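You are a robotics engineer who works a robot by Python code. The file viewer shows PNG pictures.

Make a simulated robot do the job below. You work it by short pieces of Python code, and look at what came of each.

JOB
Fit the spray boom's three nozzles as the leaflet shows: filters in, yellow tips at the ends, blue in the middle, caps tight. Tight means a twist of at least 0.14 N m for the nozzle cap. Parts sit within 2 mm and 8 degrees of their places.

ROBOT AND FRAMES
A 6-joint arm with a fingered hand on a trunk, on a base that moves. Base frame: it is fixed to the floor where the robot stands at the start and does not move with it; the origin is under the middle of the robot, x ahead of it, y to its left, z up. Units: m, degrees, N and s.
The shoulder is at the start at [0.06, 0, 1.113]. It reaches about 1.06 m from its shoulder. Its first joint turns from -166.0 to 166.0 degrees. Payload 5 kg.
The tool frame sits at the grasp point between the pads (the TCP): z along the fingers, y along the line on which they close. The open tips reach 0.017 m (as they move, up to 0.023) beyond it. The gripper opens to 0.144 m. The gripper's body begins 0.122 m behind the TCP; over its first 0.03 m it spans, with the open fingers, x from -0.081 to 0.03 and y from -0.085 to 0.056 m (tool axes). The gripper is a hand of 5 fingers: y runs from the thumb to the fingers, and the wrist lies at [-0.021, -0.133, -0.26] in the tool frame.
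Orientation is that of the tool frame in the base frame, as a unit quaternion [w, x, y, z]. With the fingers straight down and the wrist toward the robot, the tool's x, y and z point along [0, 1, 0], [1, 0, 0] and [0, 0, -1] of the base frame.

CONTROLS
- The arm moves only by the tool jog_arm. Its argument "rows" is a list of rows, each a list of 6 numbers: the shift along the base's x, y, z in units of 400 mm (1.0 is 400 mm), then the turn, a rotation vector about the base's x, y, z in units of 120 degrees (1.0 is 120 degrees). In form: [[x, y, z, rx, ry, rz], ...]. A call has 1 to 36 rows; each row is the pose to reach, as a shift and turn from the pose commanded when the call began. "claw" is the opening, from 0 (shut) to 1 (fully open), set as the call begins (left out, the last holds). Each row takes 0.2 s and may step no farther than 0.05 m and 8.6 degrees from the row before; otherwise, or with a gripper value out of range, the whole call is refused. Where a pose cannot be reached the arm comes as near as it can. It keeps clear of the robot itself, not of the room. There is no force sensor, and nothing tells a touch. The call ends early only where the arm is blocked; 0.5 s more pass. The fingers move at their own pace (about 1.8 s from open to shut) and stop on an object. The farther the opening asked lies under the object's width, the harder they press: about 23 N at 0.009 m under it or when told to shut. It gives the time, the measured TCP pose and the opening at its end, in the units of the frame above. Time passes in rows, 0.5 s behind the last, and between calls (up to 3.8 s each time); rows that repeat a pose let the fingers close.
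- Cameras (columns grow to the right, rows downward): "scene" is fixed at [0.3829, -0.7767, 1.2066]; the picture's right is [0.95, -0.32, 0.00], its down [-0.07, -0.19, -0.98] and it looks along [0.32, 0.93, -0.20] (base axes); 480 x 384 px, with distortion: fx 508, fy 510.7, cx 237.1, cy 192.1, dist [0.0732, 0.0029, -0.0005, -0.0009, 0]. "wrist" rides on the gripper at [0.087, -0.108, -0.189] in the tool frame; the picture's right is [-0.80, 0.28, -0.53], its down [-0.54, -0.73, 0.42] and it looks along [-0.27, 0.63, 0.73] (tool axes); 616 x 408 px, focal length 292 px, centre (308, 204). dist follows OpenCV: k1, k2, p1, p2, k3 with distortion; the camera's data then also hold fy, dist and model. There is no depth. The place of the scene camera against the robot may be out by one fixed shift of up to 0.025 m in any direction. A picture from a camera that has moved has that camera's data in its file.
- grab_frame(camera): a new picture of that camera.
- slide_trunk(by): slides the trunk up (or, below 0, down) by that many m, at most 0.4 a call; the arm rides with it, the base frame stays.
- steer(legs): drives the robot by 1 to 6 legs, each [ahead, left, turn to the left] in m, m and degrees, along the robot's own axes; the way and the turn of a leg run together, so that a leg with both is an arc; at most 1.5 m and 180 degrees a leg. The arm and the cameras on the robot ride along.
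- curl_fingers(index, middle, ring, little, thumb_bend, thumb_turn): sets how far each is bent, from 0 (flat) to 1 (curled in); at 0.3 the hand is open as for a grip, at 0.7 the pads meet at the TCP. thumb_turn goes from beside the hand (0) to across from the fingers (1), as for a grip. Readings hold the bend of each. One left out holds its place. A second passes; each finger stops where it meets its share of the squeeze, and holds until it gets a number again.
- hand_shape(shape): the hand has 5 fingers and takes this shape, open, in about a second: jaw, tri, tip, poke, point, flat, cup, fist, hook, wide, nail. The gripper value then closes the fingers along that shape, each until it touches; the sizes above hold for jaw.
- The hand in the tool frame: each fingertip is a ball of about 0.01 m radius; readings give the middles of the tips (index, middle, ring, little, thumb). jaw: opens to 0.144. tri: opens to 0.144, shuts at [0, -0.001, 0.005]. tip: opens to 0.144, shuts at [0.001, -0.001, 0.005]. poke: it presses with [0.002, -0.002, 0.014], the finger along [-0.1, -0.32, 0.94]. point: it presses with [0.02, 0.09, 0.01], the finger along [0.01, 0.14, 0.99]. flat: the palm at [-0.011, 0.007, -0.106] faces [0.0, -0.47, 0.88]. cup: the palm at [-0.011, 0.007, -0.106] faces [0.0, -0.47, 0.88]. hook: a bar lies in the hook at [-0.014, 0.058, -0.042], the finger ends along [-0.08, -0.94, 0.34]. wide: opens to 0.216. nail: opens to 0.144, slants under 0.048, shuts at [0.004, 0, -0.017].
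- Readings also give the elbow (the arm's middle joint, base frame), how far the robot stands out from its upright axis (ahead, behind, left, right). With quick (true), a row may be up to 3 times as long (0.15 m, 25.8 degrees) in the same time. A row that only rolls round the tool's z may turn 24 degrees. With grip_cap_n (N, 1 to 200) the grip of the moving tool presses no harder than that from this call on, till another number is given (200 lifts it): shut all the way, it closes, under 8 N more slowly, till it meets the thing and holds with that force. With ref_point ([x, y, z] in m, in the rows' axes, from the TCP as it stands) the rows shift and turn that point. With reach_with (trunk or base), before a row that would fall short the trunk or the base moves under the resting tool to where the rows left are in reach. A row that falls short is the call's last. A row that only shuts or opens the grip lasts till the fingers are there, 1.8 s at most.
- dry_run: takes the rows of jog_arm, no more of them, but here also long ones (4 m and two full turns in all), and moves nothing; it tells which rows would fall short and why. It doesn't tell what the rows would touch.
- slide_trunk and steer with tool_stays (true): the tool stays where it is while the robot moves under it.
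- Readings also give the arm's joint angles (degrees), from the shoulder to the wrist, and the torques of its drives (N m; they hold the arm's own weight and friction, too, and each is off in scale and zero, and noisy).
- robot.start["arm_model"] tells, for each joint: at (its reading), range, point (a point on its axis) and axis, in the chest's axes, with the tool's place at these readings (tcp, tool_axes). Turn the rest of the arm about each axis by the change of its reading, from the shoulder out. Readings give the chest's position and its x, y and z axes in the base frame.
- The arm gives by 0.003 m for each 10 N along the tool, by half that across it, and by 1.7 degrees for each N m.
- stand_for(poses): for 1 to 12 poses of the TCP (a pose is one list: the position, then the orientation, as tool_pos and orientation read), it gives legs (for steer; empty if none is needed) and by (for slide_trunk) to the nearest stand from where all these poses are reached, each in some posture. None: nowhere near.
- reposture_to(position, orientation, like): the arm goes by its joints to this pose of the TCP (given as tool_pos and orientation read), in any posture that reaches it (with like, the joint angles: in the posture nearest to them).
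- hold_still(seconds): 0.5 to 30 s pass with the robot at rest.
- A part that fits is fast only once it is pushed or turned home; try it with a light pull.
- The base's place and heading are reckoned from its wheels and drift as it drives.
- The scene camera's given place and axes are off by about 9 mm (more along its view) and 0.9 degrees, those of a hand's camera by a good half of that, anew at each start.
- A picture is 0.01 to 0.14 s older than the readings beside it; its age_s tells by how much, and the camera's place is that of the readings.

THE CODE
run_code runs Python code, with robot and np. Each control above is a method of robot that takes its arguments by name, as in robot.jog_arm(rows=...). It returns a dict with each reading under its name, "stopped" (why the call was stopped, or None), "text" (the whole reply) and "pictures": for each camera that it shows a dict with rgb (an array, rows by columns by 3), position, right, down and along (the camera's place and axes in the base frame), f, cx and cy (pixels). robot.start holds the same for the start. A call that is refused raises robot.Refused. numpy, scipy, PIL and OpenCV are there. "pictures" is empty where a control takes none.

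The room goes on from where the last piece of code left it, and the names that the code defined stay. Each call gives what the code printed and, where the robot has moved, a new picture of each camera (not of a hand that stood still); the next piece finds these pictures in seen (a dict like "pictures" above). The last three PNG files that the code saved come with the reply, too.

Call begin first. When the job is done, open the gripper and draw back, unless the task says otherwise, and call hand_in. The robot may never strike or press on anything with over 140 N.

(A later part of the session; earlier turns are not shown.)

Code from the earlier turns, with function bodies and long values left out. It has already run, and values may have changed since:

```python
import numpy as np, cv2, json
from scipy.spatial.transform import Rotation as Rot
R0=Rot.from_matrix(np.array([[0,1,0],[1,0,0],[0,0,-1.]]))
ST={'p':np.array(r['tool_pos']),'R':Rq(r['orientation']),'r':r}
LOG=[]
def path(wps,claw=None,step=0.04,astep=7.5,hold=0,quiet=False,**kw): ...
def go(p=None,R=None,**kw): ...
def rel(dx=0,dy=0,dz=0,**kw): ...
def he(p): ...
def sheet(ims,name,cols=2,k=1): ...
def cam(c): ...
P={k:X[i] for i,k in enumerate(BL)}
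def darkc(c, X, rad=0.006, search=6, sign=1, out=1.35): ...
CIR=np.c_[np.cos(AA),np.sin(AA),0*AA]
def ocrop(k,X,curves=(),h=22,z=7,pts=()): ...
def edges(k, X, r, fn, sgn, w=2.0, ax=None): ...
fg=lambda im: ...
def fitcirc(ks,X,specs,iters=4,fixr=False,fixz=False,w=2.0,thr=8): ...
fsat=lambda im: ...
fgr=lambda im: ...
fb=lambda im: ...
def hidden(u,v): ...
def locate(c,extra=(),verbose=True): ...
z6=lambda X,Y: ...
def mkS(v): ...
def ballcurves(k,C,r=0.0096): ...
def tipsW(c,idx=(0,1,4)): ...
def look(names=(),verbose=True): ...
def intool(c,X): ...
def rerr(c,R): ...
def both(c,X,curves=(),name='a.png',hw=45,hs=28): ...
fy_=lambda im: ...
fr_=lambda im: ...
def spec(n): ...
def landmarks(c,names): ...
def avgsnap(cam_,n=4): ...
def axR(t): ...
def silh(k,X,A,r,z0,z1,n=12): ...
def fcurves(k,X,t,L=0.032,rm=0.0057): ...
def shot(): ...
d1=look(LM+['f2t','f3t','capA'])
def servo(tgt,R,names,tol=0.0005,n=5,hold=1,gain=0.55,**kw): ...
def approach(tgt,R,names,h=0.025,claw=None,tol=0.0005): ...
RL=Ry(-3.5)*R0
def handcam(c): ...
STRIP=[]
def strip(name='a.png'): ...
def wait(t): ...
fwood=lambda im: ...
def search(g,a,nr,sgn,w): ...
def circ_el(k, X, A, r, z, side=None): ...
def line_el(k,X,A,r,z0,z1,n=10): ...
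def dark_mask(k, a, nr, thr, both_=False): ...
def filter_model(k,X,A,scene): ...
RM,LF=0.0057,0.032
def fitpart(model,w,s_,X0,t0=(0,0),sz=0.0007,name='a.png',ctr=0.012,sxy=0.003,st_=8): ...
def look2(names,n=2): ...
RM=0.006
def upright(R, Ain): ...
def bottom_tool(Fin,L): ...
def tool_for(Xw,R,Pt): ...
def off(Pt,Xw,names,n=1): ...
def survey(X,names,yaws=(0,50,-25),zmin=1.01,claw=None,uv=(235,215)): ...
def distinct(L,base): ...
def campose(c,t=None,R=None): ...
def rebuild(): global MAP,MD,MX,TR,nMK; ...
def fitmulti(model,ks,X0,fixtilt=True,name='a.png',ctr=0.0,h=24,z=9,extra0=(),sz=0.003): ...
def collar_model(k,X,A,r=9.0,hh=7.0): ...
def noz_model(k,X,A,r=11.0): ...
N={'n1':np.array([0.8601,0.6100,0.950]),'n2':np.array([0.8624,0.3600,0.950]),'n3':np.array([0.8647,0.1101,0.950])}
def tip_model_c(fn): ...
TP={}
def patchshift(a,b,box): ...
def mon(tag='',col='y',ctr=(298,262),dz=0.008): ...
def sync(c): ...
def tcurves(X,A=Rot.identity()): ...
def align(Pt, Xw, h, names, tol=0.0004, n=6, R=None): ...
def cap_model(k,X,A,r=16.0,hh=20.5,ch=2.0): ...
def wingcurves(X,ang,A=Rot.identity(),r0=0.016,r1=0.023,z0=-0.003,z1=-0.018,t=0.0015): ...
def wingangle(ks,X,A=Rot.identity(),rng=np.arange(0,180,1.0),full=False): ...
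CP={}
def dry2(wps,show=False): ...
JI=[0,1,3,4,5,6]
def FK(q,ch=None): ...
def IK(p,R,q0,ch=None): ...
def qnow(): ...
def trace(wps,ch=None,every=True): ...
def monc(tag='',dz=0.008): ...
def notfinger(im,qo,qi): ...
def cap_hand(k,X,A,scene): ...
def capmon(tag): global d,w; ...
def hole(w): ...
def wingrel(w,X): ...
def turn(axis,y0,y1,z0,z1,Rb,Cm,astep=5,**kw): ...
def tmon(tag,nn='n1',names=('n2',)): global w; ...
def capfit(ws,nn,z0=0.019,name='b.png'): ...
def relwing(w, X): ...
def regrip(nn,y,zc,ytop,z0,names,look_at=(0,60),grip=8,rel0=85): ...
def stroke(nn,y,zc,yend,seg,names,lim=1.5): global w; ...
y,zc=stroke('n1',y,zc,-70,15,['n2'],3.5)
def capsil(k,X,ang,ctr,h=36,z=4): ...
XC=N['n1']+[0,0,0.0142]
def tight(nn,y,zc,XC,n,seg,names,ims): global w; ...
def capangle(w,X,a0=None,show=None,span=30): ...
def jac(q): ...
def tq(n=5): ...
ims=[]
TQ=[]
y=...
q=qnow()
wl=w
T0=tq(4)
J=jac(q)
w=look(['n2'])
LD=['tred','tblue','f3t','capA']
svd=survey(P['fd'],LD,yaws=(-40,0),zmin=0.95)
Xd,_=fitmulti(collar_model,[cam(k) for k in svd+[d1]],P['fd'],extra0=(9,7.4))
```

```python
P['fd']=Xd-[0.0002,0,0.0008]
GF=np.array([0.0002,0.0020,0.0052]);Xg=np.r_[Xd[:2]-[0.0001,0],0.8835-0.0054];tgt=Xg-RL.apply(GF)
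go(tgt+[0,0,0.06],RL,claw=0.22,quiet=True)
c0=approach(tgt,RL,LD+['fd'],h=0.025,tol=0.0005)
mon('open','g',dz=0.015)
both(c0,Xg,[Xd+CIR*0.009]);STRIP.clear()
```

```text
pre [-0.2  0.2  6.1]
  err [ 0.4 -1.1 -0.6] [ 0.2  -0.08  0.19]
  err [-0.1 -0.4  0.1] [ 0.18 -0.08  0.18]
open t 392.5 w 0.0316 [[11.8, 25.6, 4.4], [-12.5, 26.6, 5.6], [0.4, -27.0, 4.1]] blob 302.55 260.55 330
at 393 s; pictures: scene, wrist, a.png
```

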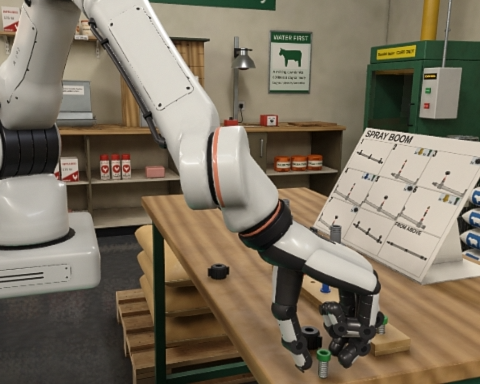

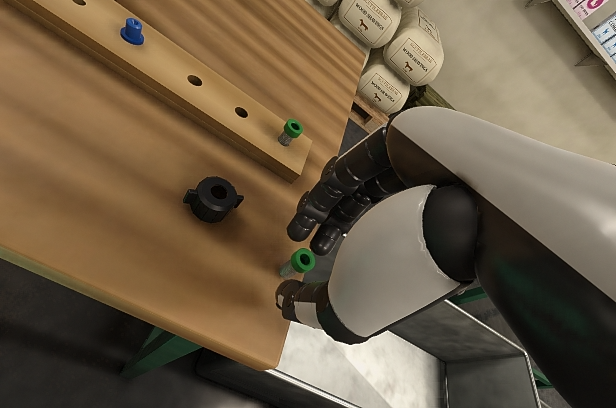

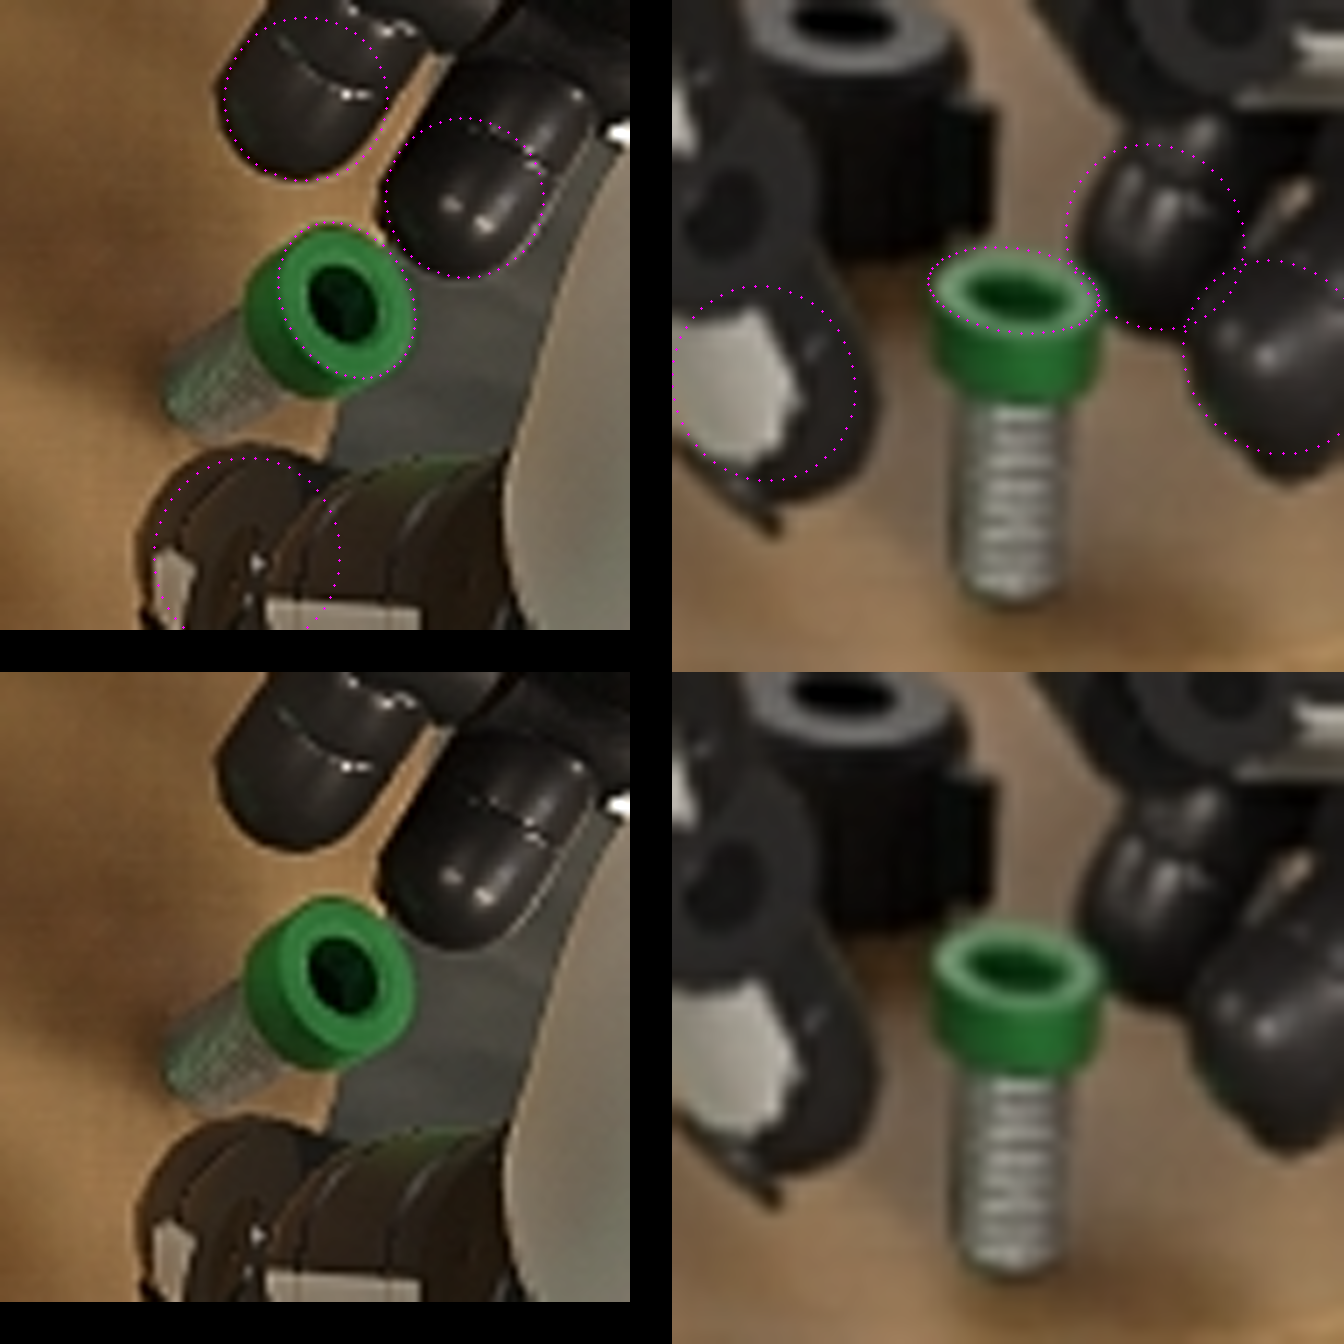

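```python
go(claw=0.135,grip_cap_n=1.5,hold=1,quiet=True);mon('pre','g',dz=0.015)
go(claw=0.0,grip_cap_n=1.5,hold=4,quiet=True);mon('closed','g',dz=0.015)
rel(dz=0.004,step=0.002,hold=1,quiet=True);mon('lift4','g',dz=0.015)
wait(5);mon('wait','g',dz=0.015)
strip()
```

```text
pre t 393.8 w 0.022 [[11.0, 20.3, 5.8], [-11.7, 20.0, 5.9], [0.4, -20.3, 3.3]] blob 303.63 259.28 289
closed t 395.4 w 0.0082 [[11.6, 13.7, 6.7], [-12.5, 13.8, 4.9], [0.6, -18.5, 4.3]] blob 302.68 258.62 253
lift4 t 396.1 w 0.0082 [[11.6, 13.7, 6.7], [-11.2, 11.2, 5.1], [0.6, -18.5, 4.3]] blob 302.55 258.66 261
wait t 401.1 w 0.0082 [[11.6, 13.7, 6.7], [-11.2, 11.2, 5.1], [0.6, -18.5, 4.3]] blob 302.6 258.59 261
at 401 s; pictures: scene, wrist, a.png
```

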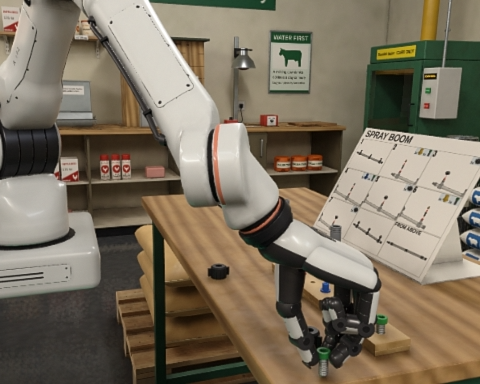

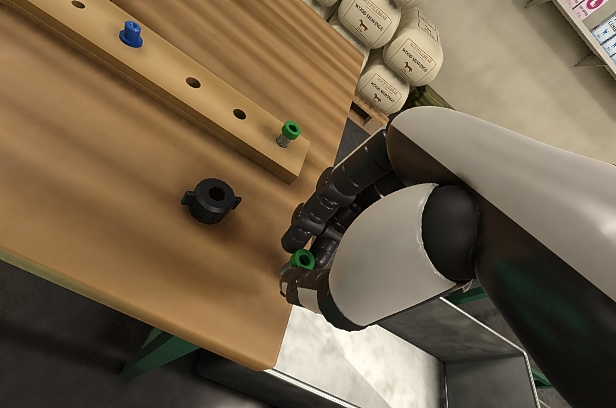

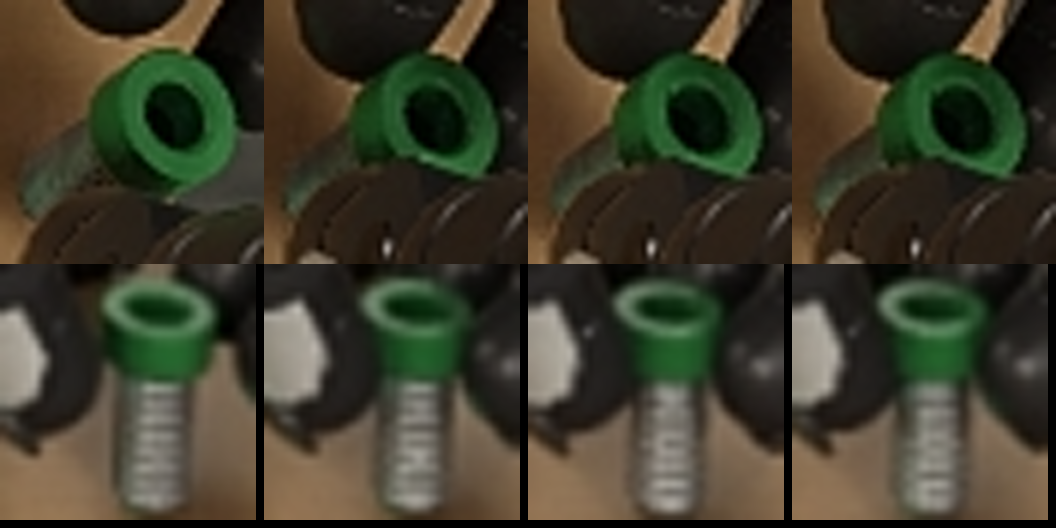

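```python
Ft=intool(c0,P['fd'])
path([([0.675,-0.205,0.91],RL),([0.70,-0.17,0.945],RL),([0.786,-0.116,0.94],RL)],step=0.01,hold=1,quiet=True);mon('board','g',dz=0.015)
LM=['ty1','tred','tblue','n3']
w=look2(LM);s_=avgsnap('scene')
X_,A_=fitpart(filter_model,w,s_,w['fp']+w['fR'].apply(Ft),sz=0.0005,name=None)
X_,A_=fitpart(filter_model,w,s_,X_,sz=0.0005)
Fin=(intool(w,X_),w['fR'].inv()*A_);RU=upright(RL,Fin[1]);Bt=bottom_tool(Fin,LF);wfit=w
path([([0.786,-0.11,0.997],RU),([0.80,0.2,0.997],RU),([0.83,0.36,0.997],RU)],step=0.015,quiet=True)
go(tool_for(N['n2']+[0,0,0.015],RU,Bt),RU,step=0.012,hold=1);mon('hover','g',dz=0.015)
w=look2([]);print('bottom-nozzle',((w['fp']+w['fR'].apply(Bt)-N['n2'])*1000).round(1),rerr(w,RU).round(2))
Xw=w['fp']+w['fR'].apply(Fin[0]);Aw=w['fR']*Fin[1]
both(w,N['n2']+[0,0,0.015],[N['n2']+CIR*0.0069,N['n2']+CIR*0.011,Xw+Aw.apply(CIR*0.0047),Xw+Aw.apply(CIR*RM-[0,0,LF-0.0015])],hw=35,hs=20,name='b.png');strip('c.png')
```

```text
board t 405.8 w 0.0082 [[11.6, 13.7, 6.7], [-11.8, 12.5, 5.1], [0.6, -18.5, 4.3]] blob 302.68 258.5 265
locate n 438 corr [ 0.83  0.2   0.41 -0.08 -0.03  0.05] sd [0.09 0.06 0.12] med 0.33 true-cmd mm [1.6 1.3 0.5]
fit top in tool [1.06 1.19 0.24] tilt [-1.3  0.4] sd [0.17 0.12 0.21 0.36 0.48] n [[45, 7, 0, 10, 14], [18, 10]]
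fit top in tool [1.09 1.14 0.13] tilt [-1.3  0.3] sd [0.18 0.12 0.22 0.36 0.49] n [[45, 7, 0, 10, 14], [18, 10]]
t 415.7 pos [0.8612, 0.3597, 0.9976] err mm [-0.1  0.8  0.6] rot err [ 0.32  0.21 -0.02] w 0.0082 stop None
hover t 415.7 w 0.0082 [[11.6, 13.7, 6.7], [-12.1, 12.3, 4.5], [0.6, -18.5, 4.3]] blob 302.58 258.56 278
locate n 287 corr [ 0.25 -0.04 -0.66  0.07  0.07 -0.  ] sd [0.11 0.06 0.07] med 0.3 true-cmd mm [ 0.   0.3 -0.8]
bottom-nozzle [-0.1  0.5 14.2] [0.43 0.28 0.02]
at 416 s; pictures: scene, wrist, a.png, b.png, c.png
```

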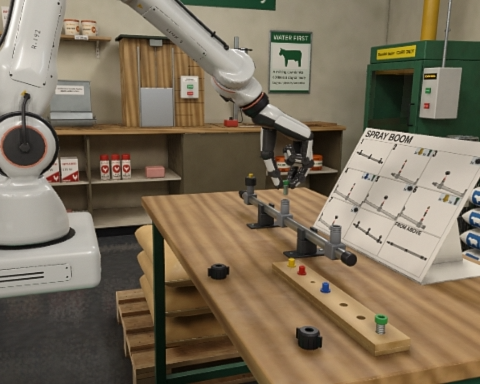

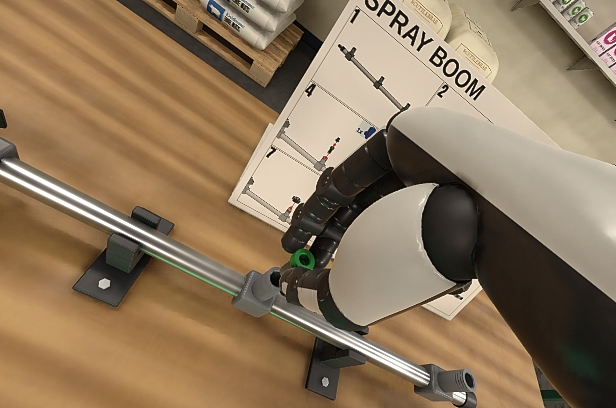

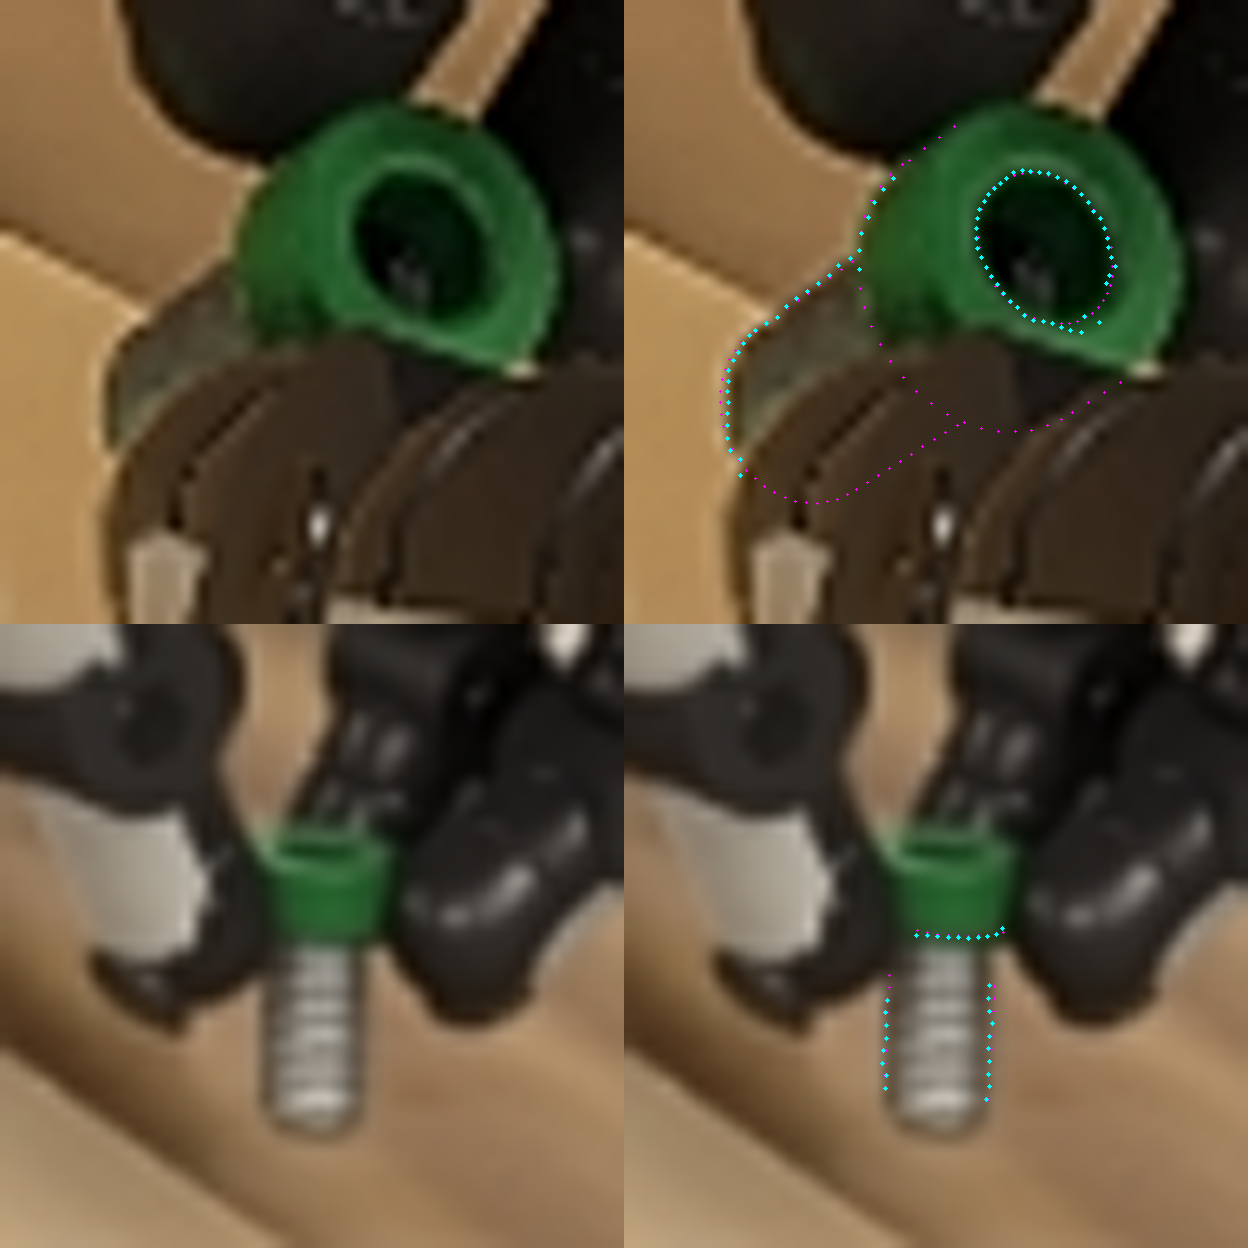

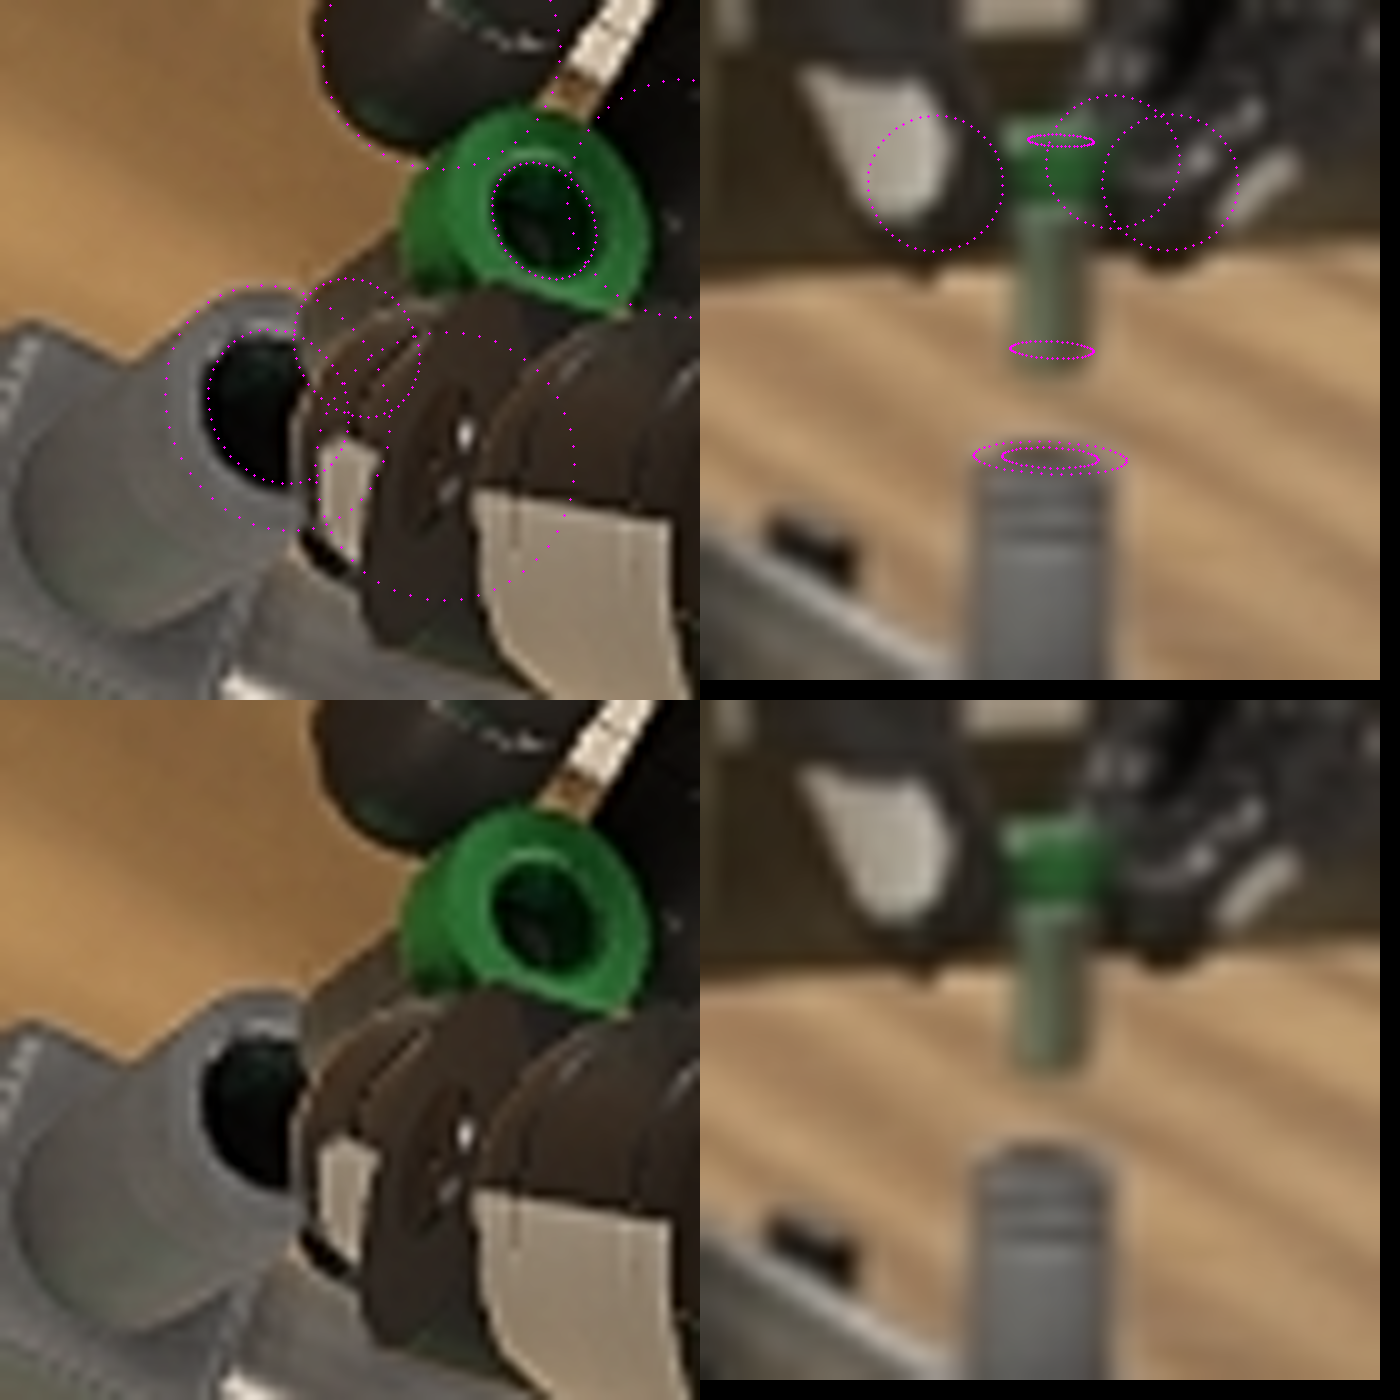

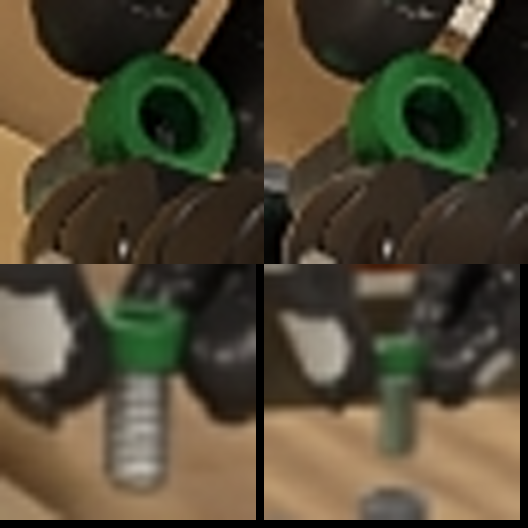

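```python
AX=N['n2']+[-0.0003,0,0]
go(R=Rot.from_rotvec(-np.radians(rerr(w,RU)))*ST['R'],quiet=True)
w,d=align(Bt,AX,0.003,['n3']);w0=mon('above','g',dz=0.02)
for dz in (0.003,0.003,0.007,0.0075):
    go(ST['p']-[d[0]*0.5,d[1]*0.5,dz],step=0.002,quiet=True);w,d=off(Bt,AX,['n3']);w1=mon(dz,'g',dz=0.02)
    h_=patchshift(w0,w1,(295,250,313,264));print('   shift',h_)
    if h_ is None or np.abs(h_).max()>1.2: break
strip()
```

```text
off [ 0.3  0.7 11.6]
  off [-0.3  0.   1.6]
  off [ 0.2 -0.2  0.7]
above t 417.6 w 0.0082 [[11.6, 13.7, 6.7], [-12.1, 12.3, 4.5], [0.6, -18.5, 4.3]] blob 302.52 258.55 270
  off [ 0.2 -0.3  0.3]
0.003 t 418.3 w 0.0082 [[11.6, 13.7, 6.7], [-12.1, 12.3, 4.5], [0.6, -18.5, 4.3]] blob 302.53 258.63 277
   shift [ 0.01 -0.01]
  off [ 0.4 -0.5 -3.6]
0.003 t 419.0 w 0.0082 [[11.6, 13.7, 6.7], [-12.1, 12.3, 4.5], [0.6, -18.5, 4.3]] blob 302.53 258.56 280
   shift [0.15 0.  ]
  off [ 0.5  0.7 -9.8]
0.007 t 420.4 w 0.0082 [[11.6, 13.7, 6.7], [-12.1, 12.3, 4.5], [0.6, -18.5, 4.3]] blob 302.39 258.53 274
   shift [-0.02 -0.05]
  off [  0.3   0.3 -16.9]
0.0075 t 421.6 w 0.0082 [[11.6, 13.7, 6.7], [-12.1, 12.3, 4.5], [0.6, -18.5, 4.3]] blob 302.13 258.37 289
   shift [-0.01 -0.04]
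at 422 s; pictures: scene, wrist, a.png
```

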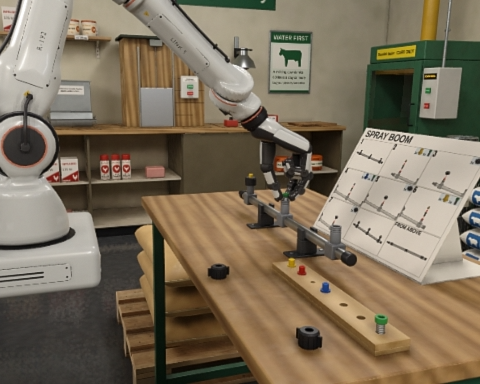

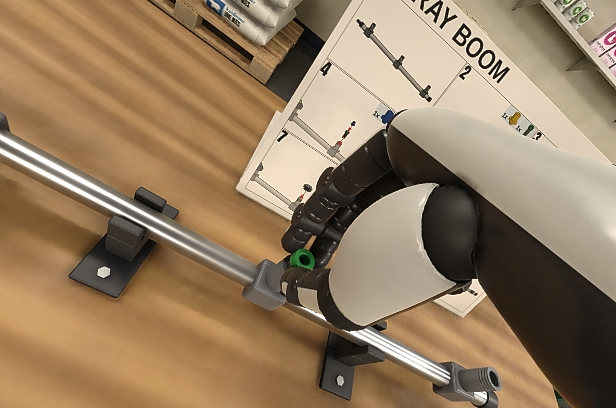

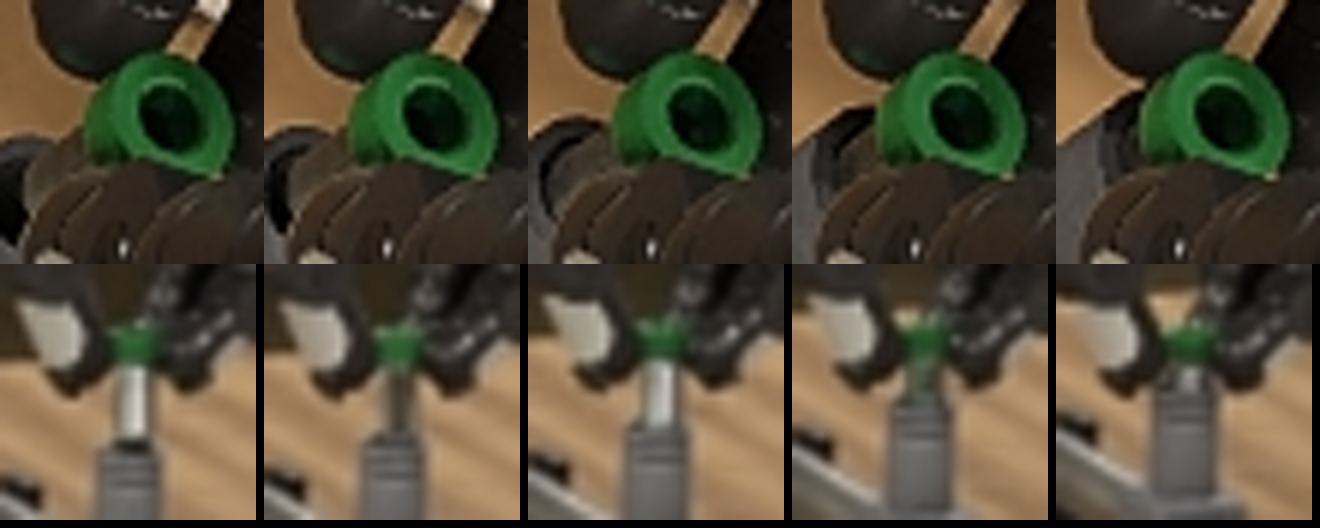

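```python
go(claw=0.2,hold=2,quiet=True)
rel(dz=0.05,step=0.015,quiet=True)
sv=survey(N['n2']+[0,0,0.008],['n3'],yaws=(-25,50,0))
FT2,_=fitmulti(collar_model,[cam(k) for k in sv],N['n2']+[0,0,0.0075],extra0=(9,7.4));print((FT2-N['n2'])*1000)
RT=R0;LT=['ty1','tred','n3','f3t']
GT=np.array([0.0003,0.0026,0.004])
tgt=np.r_[TP['blue'][:2],0.8826]-RT.apply(GT)
trace([(np.array([0.78,0.1,1.01]),RT),(tgt+[0,0,0.06],RT),(tgt,RT)])
path([([0.78,0.1,1.01],RT),(tgt+[0,0,0.06],RT)],claw=0.11,quiet=True)
c0=approach(tgt+[0,0,0.0025],RT,LT,h=0.025,tol=0.0005)
both(c0,TP['blue']+[0,0,0.01],[TP['blue']+CIR*0.009],hw=35,hs=22,name='b.png')
```

```text
locate n 191 corr [-0.13  0.1  -0.23  0.03 -0.06  0.03] sd [0.11 0.14 0.2 ] med 0.16 true-cmd mm [-0.7 -0.8 -0.6]
locate n 193 corr [ 0.33 -0.41 -0.43  0.   -0.04  0.03] sd [0.1  0.07 0.1 ] med 0.19 true-cmd mm [-0.2 -0.4 -0.8]
locate n 245 corr [ 0.76 -0.38  0.16  0.02 -0.06  0.05] sd [0.1  0.07 0.09] med 0.18 true-cmd mm [ 0.7 -0.7 -0.9]
multi [0.8628 0.3605 0.9575] rest [ 0.   -0.    8.99  7.18] sd [0.11 0.06 0.27 0.01 0.01 0.08 0.4 ] n [56, 56, 56]
[0.40529433 0.51871664 7.54672766]
[0.78 0.1  1.01] yaw 0 [ 26.   0. 123.  28.  31. -62.] res 0.0 min j6 22 wrist [0.65 0.08 1.27]
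[ 0.782 -0.006  0.947] yaw 0 [ 38.  14. 116.  43.  32. -88.] res 0.0 min j6 31 wrist [ 0.65 -0.03  1.21]
[ 0.782 -0.006  0.887] yaw 0 [  38.   21.  118.   59.   28. -102.] res 0.0 min j6 28 wrist [ 0.65 -0.03  1.15]
  pre [-0.8  1.6  5.6]
  err [-0.3  0.4 -0.9] [-0.2  -0.19  0.02]
  err [-0.3  0.2 -0.1] [-0.36 -0.22  0.05]
at 436 s; pictures: scene, wrist, a.png, b.png
```

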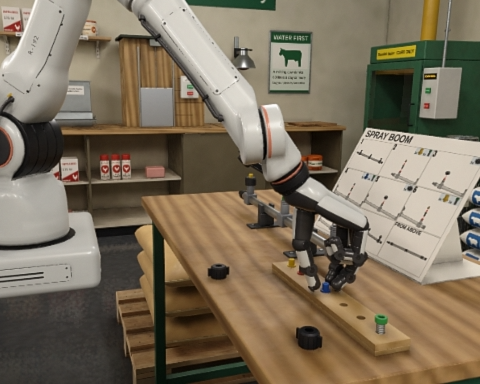

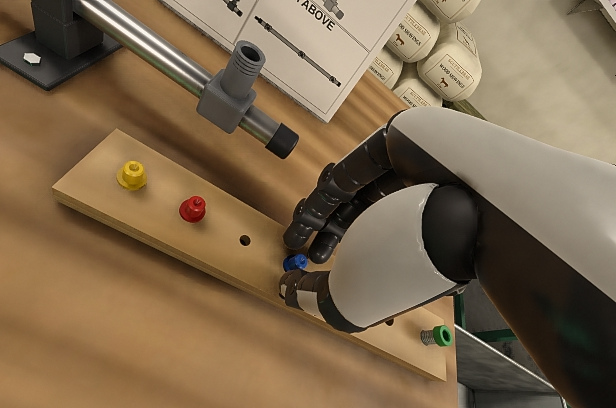

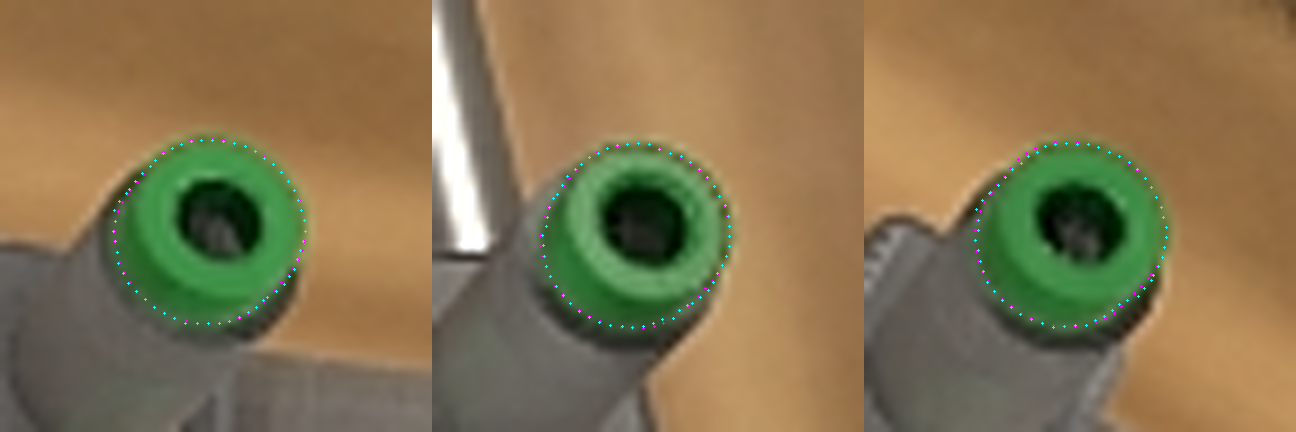

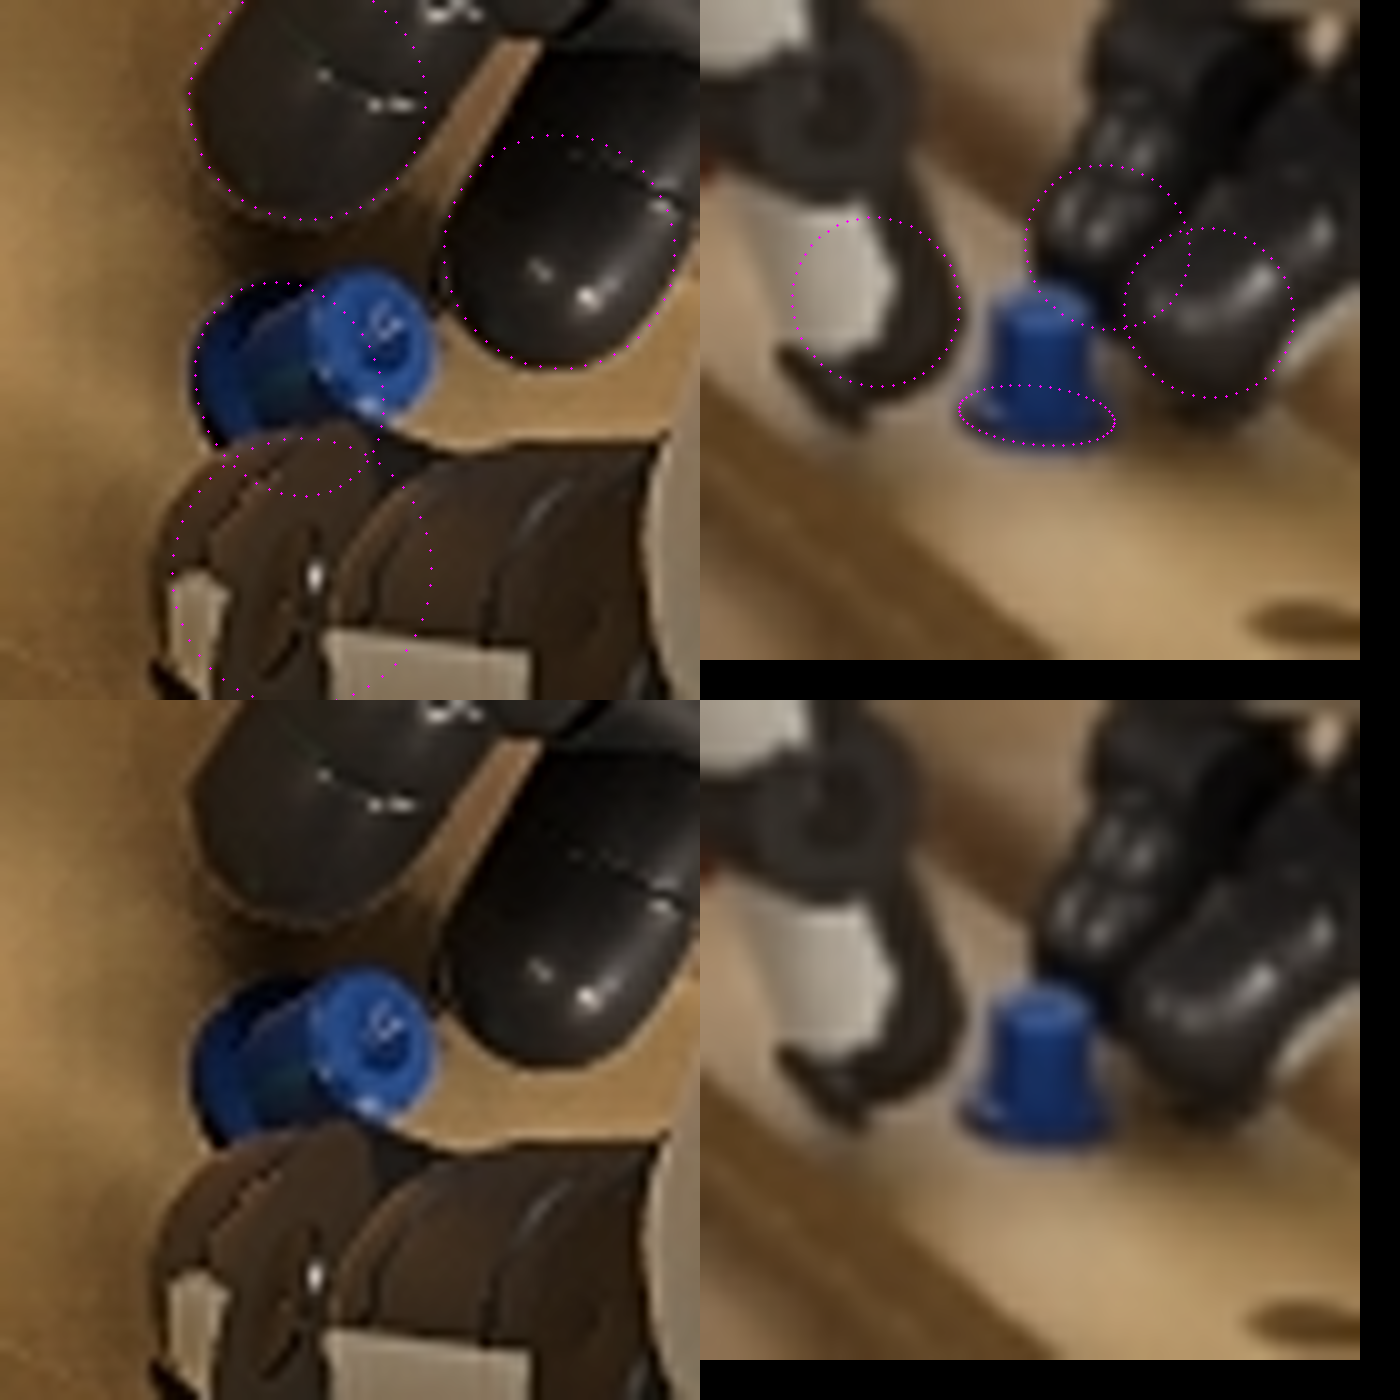

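```python
go(claw=0.09,hold=1,quiet=True)
go(ST['p']-(c0['fp']-tgt)*[0.5,0.5,0]-[0,0,0.002],hold=1,quiet=True)
c0=look(LT);print('err',((c0['fp']-tgt)*1000).round(1));mon('open','b')
go(claw=0.0,grip_cap_n=1.5,hold=3,quiet=True);mon('closed','b')
rel(dz=-0.0012,hold=1,quiet=True);mon('down','b');c1=look(LT);print('err',((c1['fp']-tgt)*1000).round(1))
rel(dz=0.004,step=0.002,hold=1,quiet=True);mon('lift','b');c2=look(LT);print('err',((c2['fp']-tgt)*1000).round(1))
wait(5);mon('wait','b')
strip()
```

```text
locate n 286 corr [ 0.33 -0.24  0.2   0.02 -0.03 -0.09] sd [0.11 0.05 0.12] med 0.28 true-cmd mm [ 0.5 -0.2 -0.4]
err [ 0.6 -0.2  0.2]
open t 437.2 w 0.0122 [[12.8, 17.2, 6.5], [-12.3, 17.1, 5.1], [0.4, -18.0, 4.9]] blob 296.15 261.37 258
closed t 438.4 w 0.0014 [[13.3, 11.6, 6.2], [-12.5, 11.1, 4.4], [-0.1, -12.4, 4.4]] blob 301.92 255.25 51
down t 438.9 w 0.0013 [[13.3, 11.6, 6.2], [-12.5, 11.1, 4.4], [-0.1, -12.4, 4.4]] blob 302.57 255.93 54
locate n 294 corr [ 0.47  0.2   0.03  0.01 -0.03 -0.  ] sd [0.1  0.05 0.11] med 0.24 true-cmd mm [0.8 0.5 0.5]
err [ 0.9  0.5 -0.1]
lift t 439.6 w 0.0013 [[13.3, 11.6, 6.2], [-12.5, 11.1, 4.4], [-0.1, -12.4, 4.4]] blob 302.23 255.87 53
locate n 307 corr [ 0.9   0.    0.32 -0.04 -0.01  0.02] sd [0.11 0.05 0.12] med 0.25 true-cmd mm [1.3 0.2 0.7]
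err [1.4 0.2 4.1]
wait t 444.6 w 0.0009 [[12.8, 11.9, 5.0], [-12.0, 13.6, 6.1], [-0.9, -12.5, 5.6]] blob 302.22 255.54 41
at 445 s; pictures: scene, wrist, a.png
```

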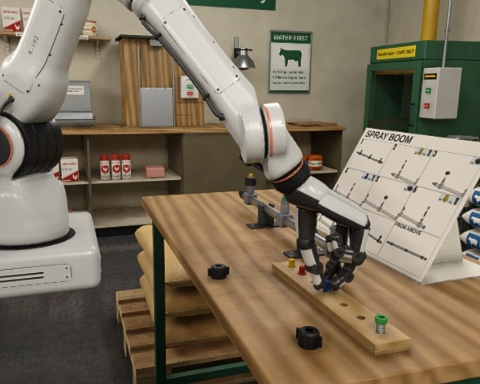

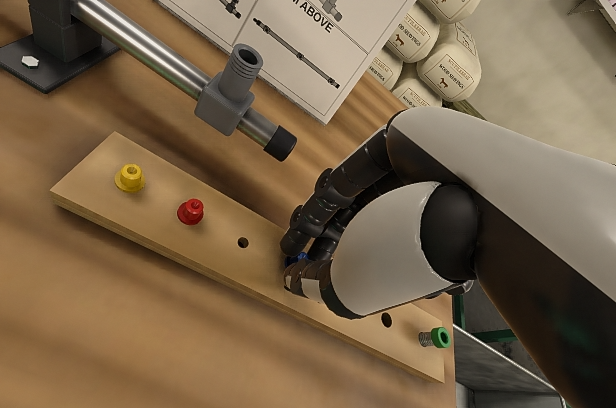

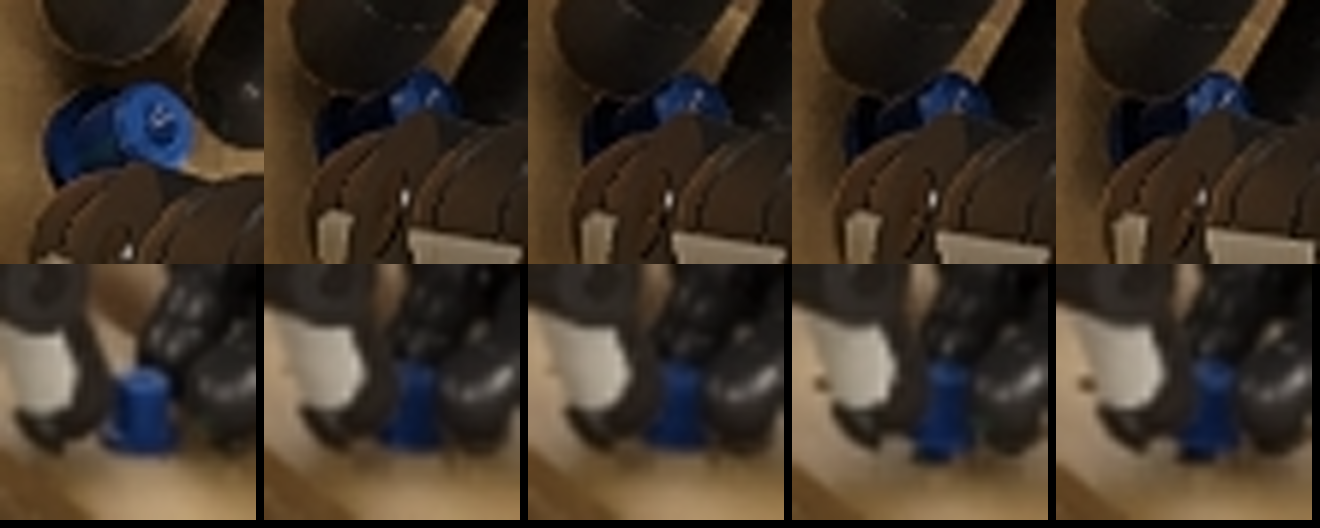

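```python
go(ST['p']+[-0.0008,0,-0.004],step=0.002,hold=1,quiet=True);mon('back','b')
go(claw=0.1,hold=2,quiet=True);mon('open','b')
rel(dz=0.003,hold=1,quiet=True)
c0=look(LT);Xb,_=fitmulti(tip_model_c(fb),[cam(c0)],TP['blue'],sz=0.0001,name=None);print((Xb-TP['blue'])*1000)
GT=np.array([0.0003,0.0030,0.004])
tgt=np.r_[TP['blue'][:2],0.8826]-RT.apply(GT)
c0=servo(tgt+[0,0,0.0009],RT,LT,tol=0.0004);mon('ready','b')
go(claw=0.0,grip_cap_n=1.5,hold=3,quiet=True);mon('closed','b')
strip()
```

```text
back t 445.6 w 0.002 [[12.0, 11.6, 5.5], [-12.0, 12.0, 4.9], [0.2, -13.2, 4.3]] blob 302.55 255.97 58
open t 447.2 w 0.0167 [[11.5, 16.2, 5.0], [-12.8, 16.9, 4.5], [-0.1, -19.3, 3.9]] blob 297.63 261.04 276
locate n 298 corr [ 0.19 -0.1   0.1  -0.05  0.02  0.08] sd [0.1  0.05 0.1 ] med 0.25 true-cmd mm [0.5 1.  0.4]
multi [ 0.7853 -0.0054  0.8687] rest [0. 0.] sd [0.14 0.12 0.1  0.01 0.01] n [46]
[0.72365751 0.62434437 0.00439416]
  err [0.2 1.  1.8] [-0.33 -0.26  0.03]
  err [ 0.7  0.3 -0.4] [ 0.17 -0.33  0.09]
  err [-0.4 -0.1  1.3] [ 0.11  0.11 -0.32]
  err [ 0.7 -0.5  0.1] [0.06 0.19 0.23]
  err [-0.1  0.3 -0.4] [0.09 0.18 0.19]
ready t 450.5 w 0.016 [[11.5, 16.2, 5.0], [-12.8, 16.9, 4.5], [-0.1, -19.3, 3.9]] blob 296.59 260.49 295
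closed t 451.9 w 0.0035 [[11.8, 11.3, 6.1], [-12.2, 11.2, 5.7], [0.0, -14.2, 4.2]] blob 300.49 258.48 73
at 452 s; pictures: scene, wrist, a.png
```

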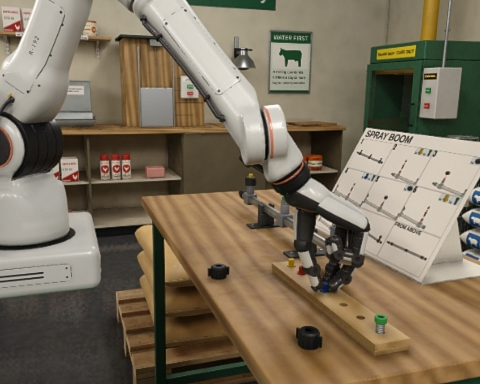

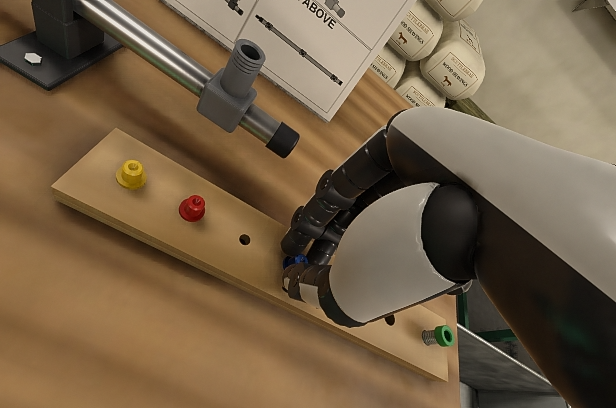

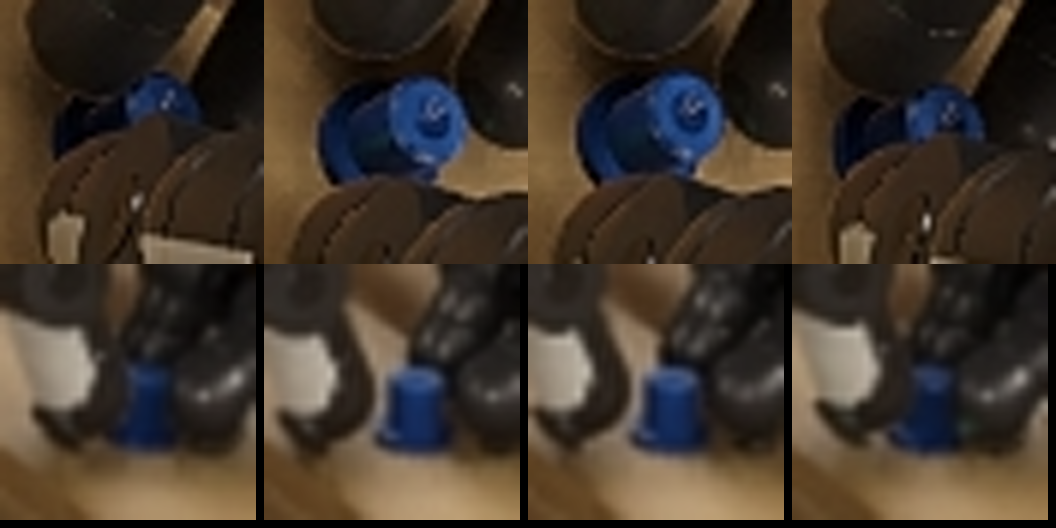

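```python
rel(dz=-0.0015,hold=1,quiet=True);mon('down','b');c1=look(LT);print('err',((c1['fp']-tgt)*1000).round(1))
rel(dz=0.004,step=0.002,hold=1,quiet=True);mon('lift','b');c2=look(LT);print('err',((c2['fp']-tgt)*1000).round(1))
wait(6);mon('wait','b')
strip()
```

```text
down t 452.7 w 0.0043 [[12.0, 11.4, 4.8], [-11.8, 10.4, 5.4], [0.0, -14.2, 4.2]] blob 301.23 258.37 91
locate n 310 corr [ 0.08  0.42  0.83 -0.    0.04  0.02] sd [0.1  0.06 0.11] med 0.31 true-cmd mm [1.  0.4 0.9]
err [0.  0.1 0.3]
lift t 453.3 w 0.0043 [[12.0, 11.4, 4.8], [-11.5, 11.5, 5.9], [0.0, -14.2, 4.2]] blob 300.38 258.66 88
locate n 339 corr [ 0.09 -0.14  0.66  0.    0.01  0.01] sd [0.1  0.05 0.1 ] med 0.26 true-cmd mm [0.4 0.5 0.3]
err [-0.5  0.2  3.7]
wait t 459.3 w 0.0043 [[12.0, 11.4, 4.8], [-11.9, 10.4, 5.7], [0.0, -14.2, 4.2]] blob 299.76 259.05 92
at 459 s; pictures: scene, wrist, a.png
```

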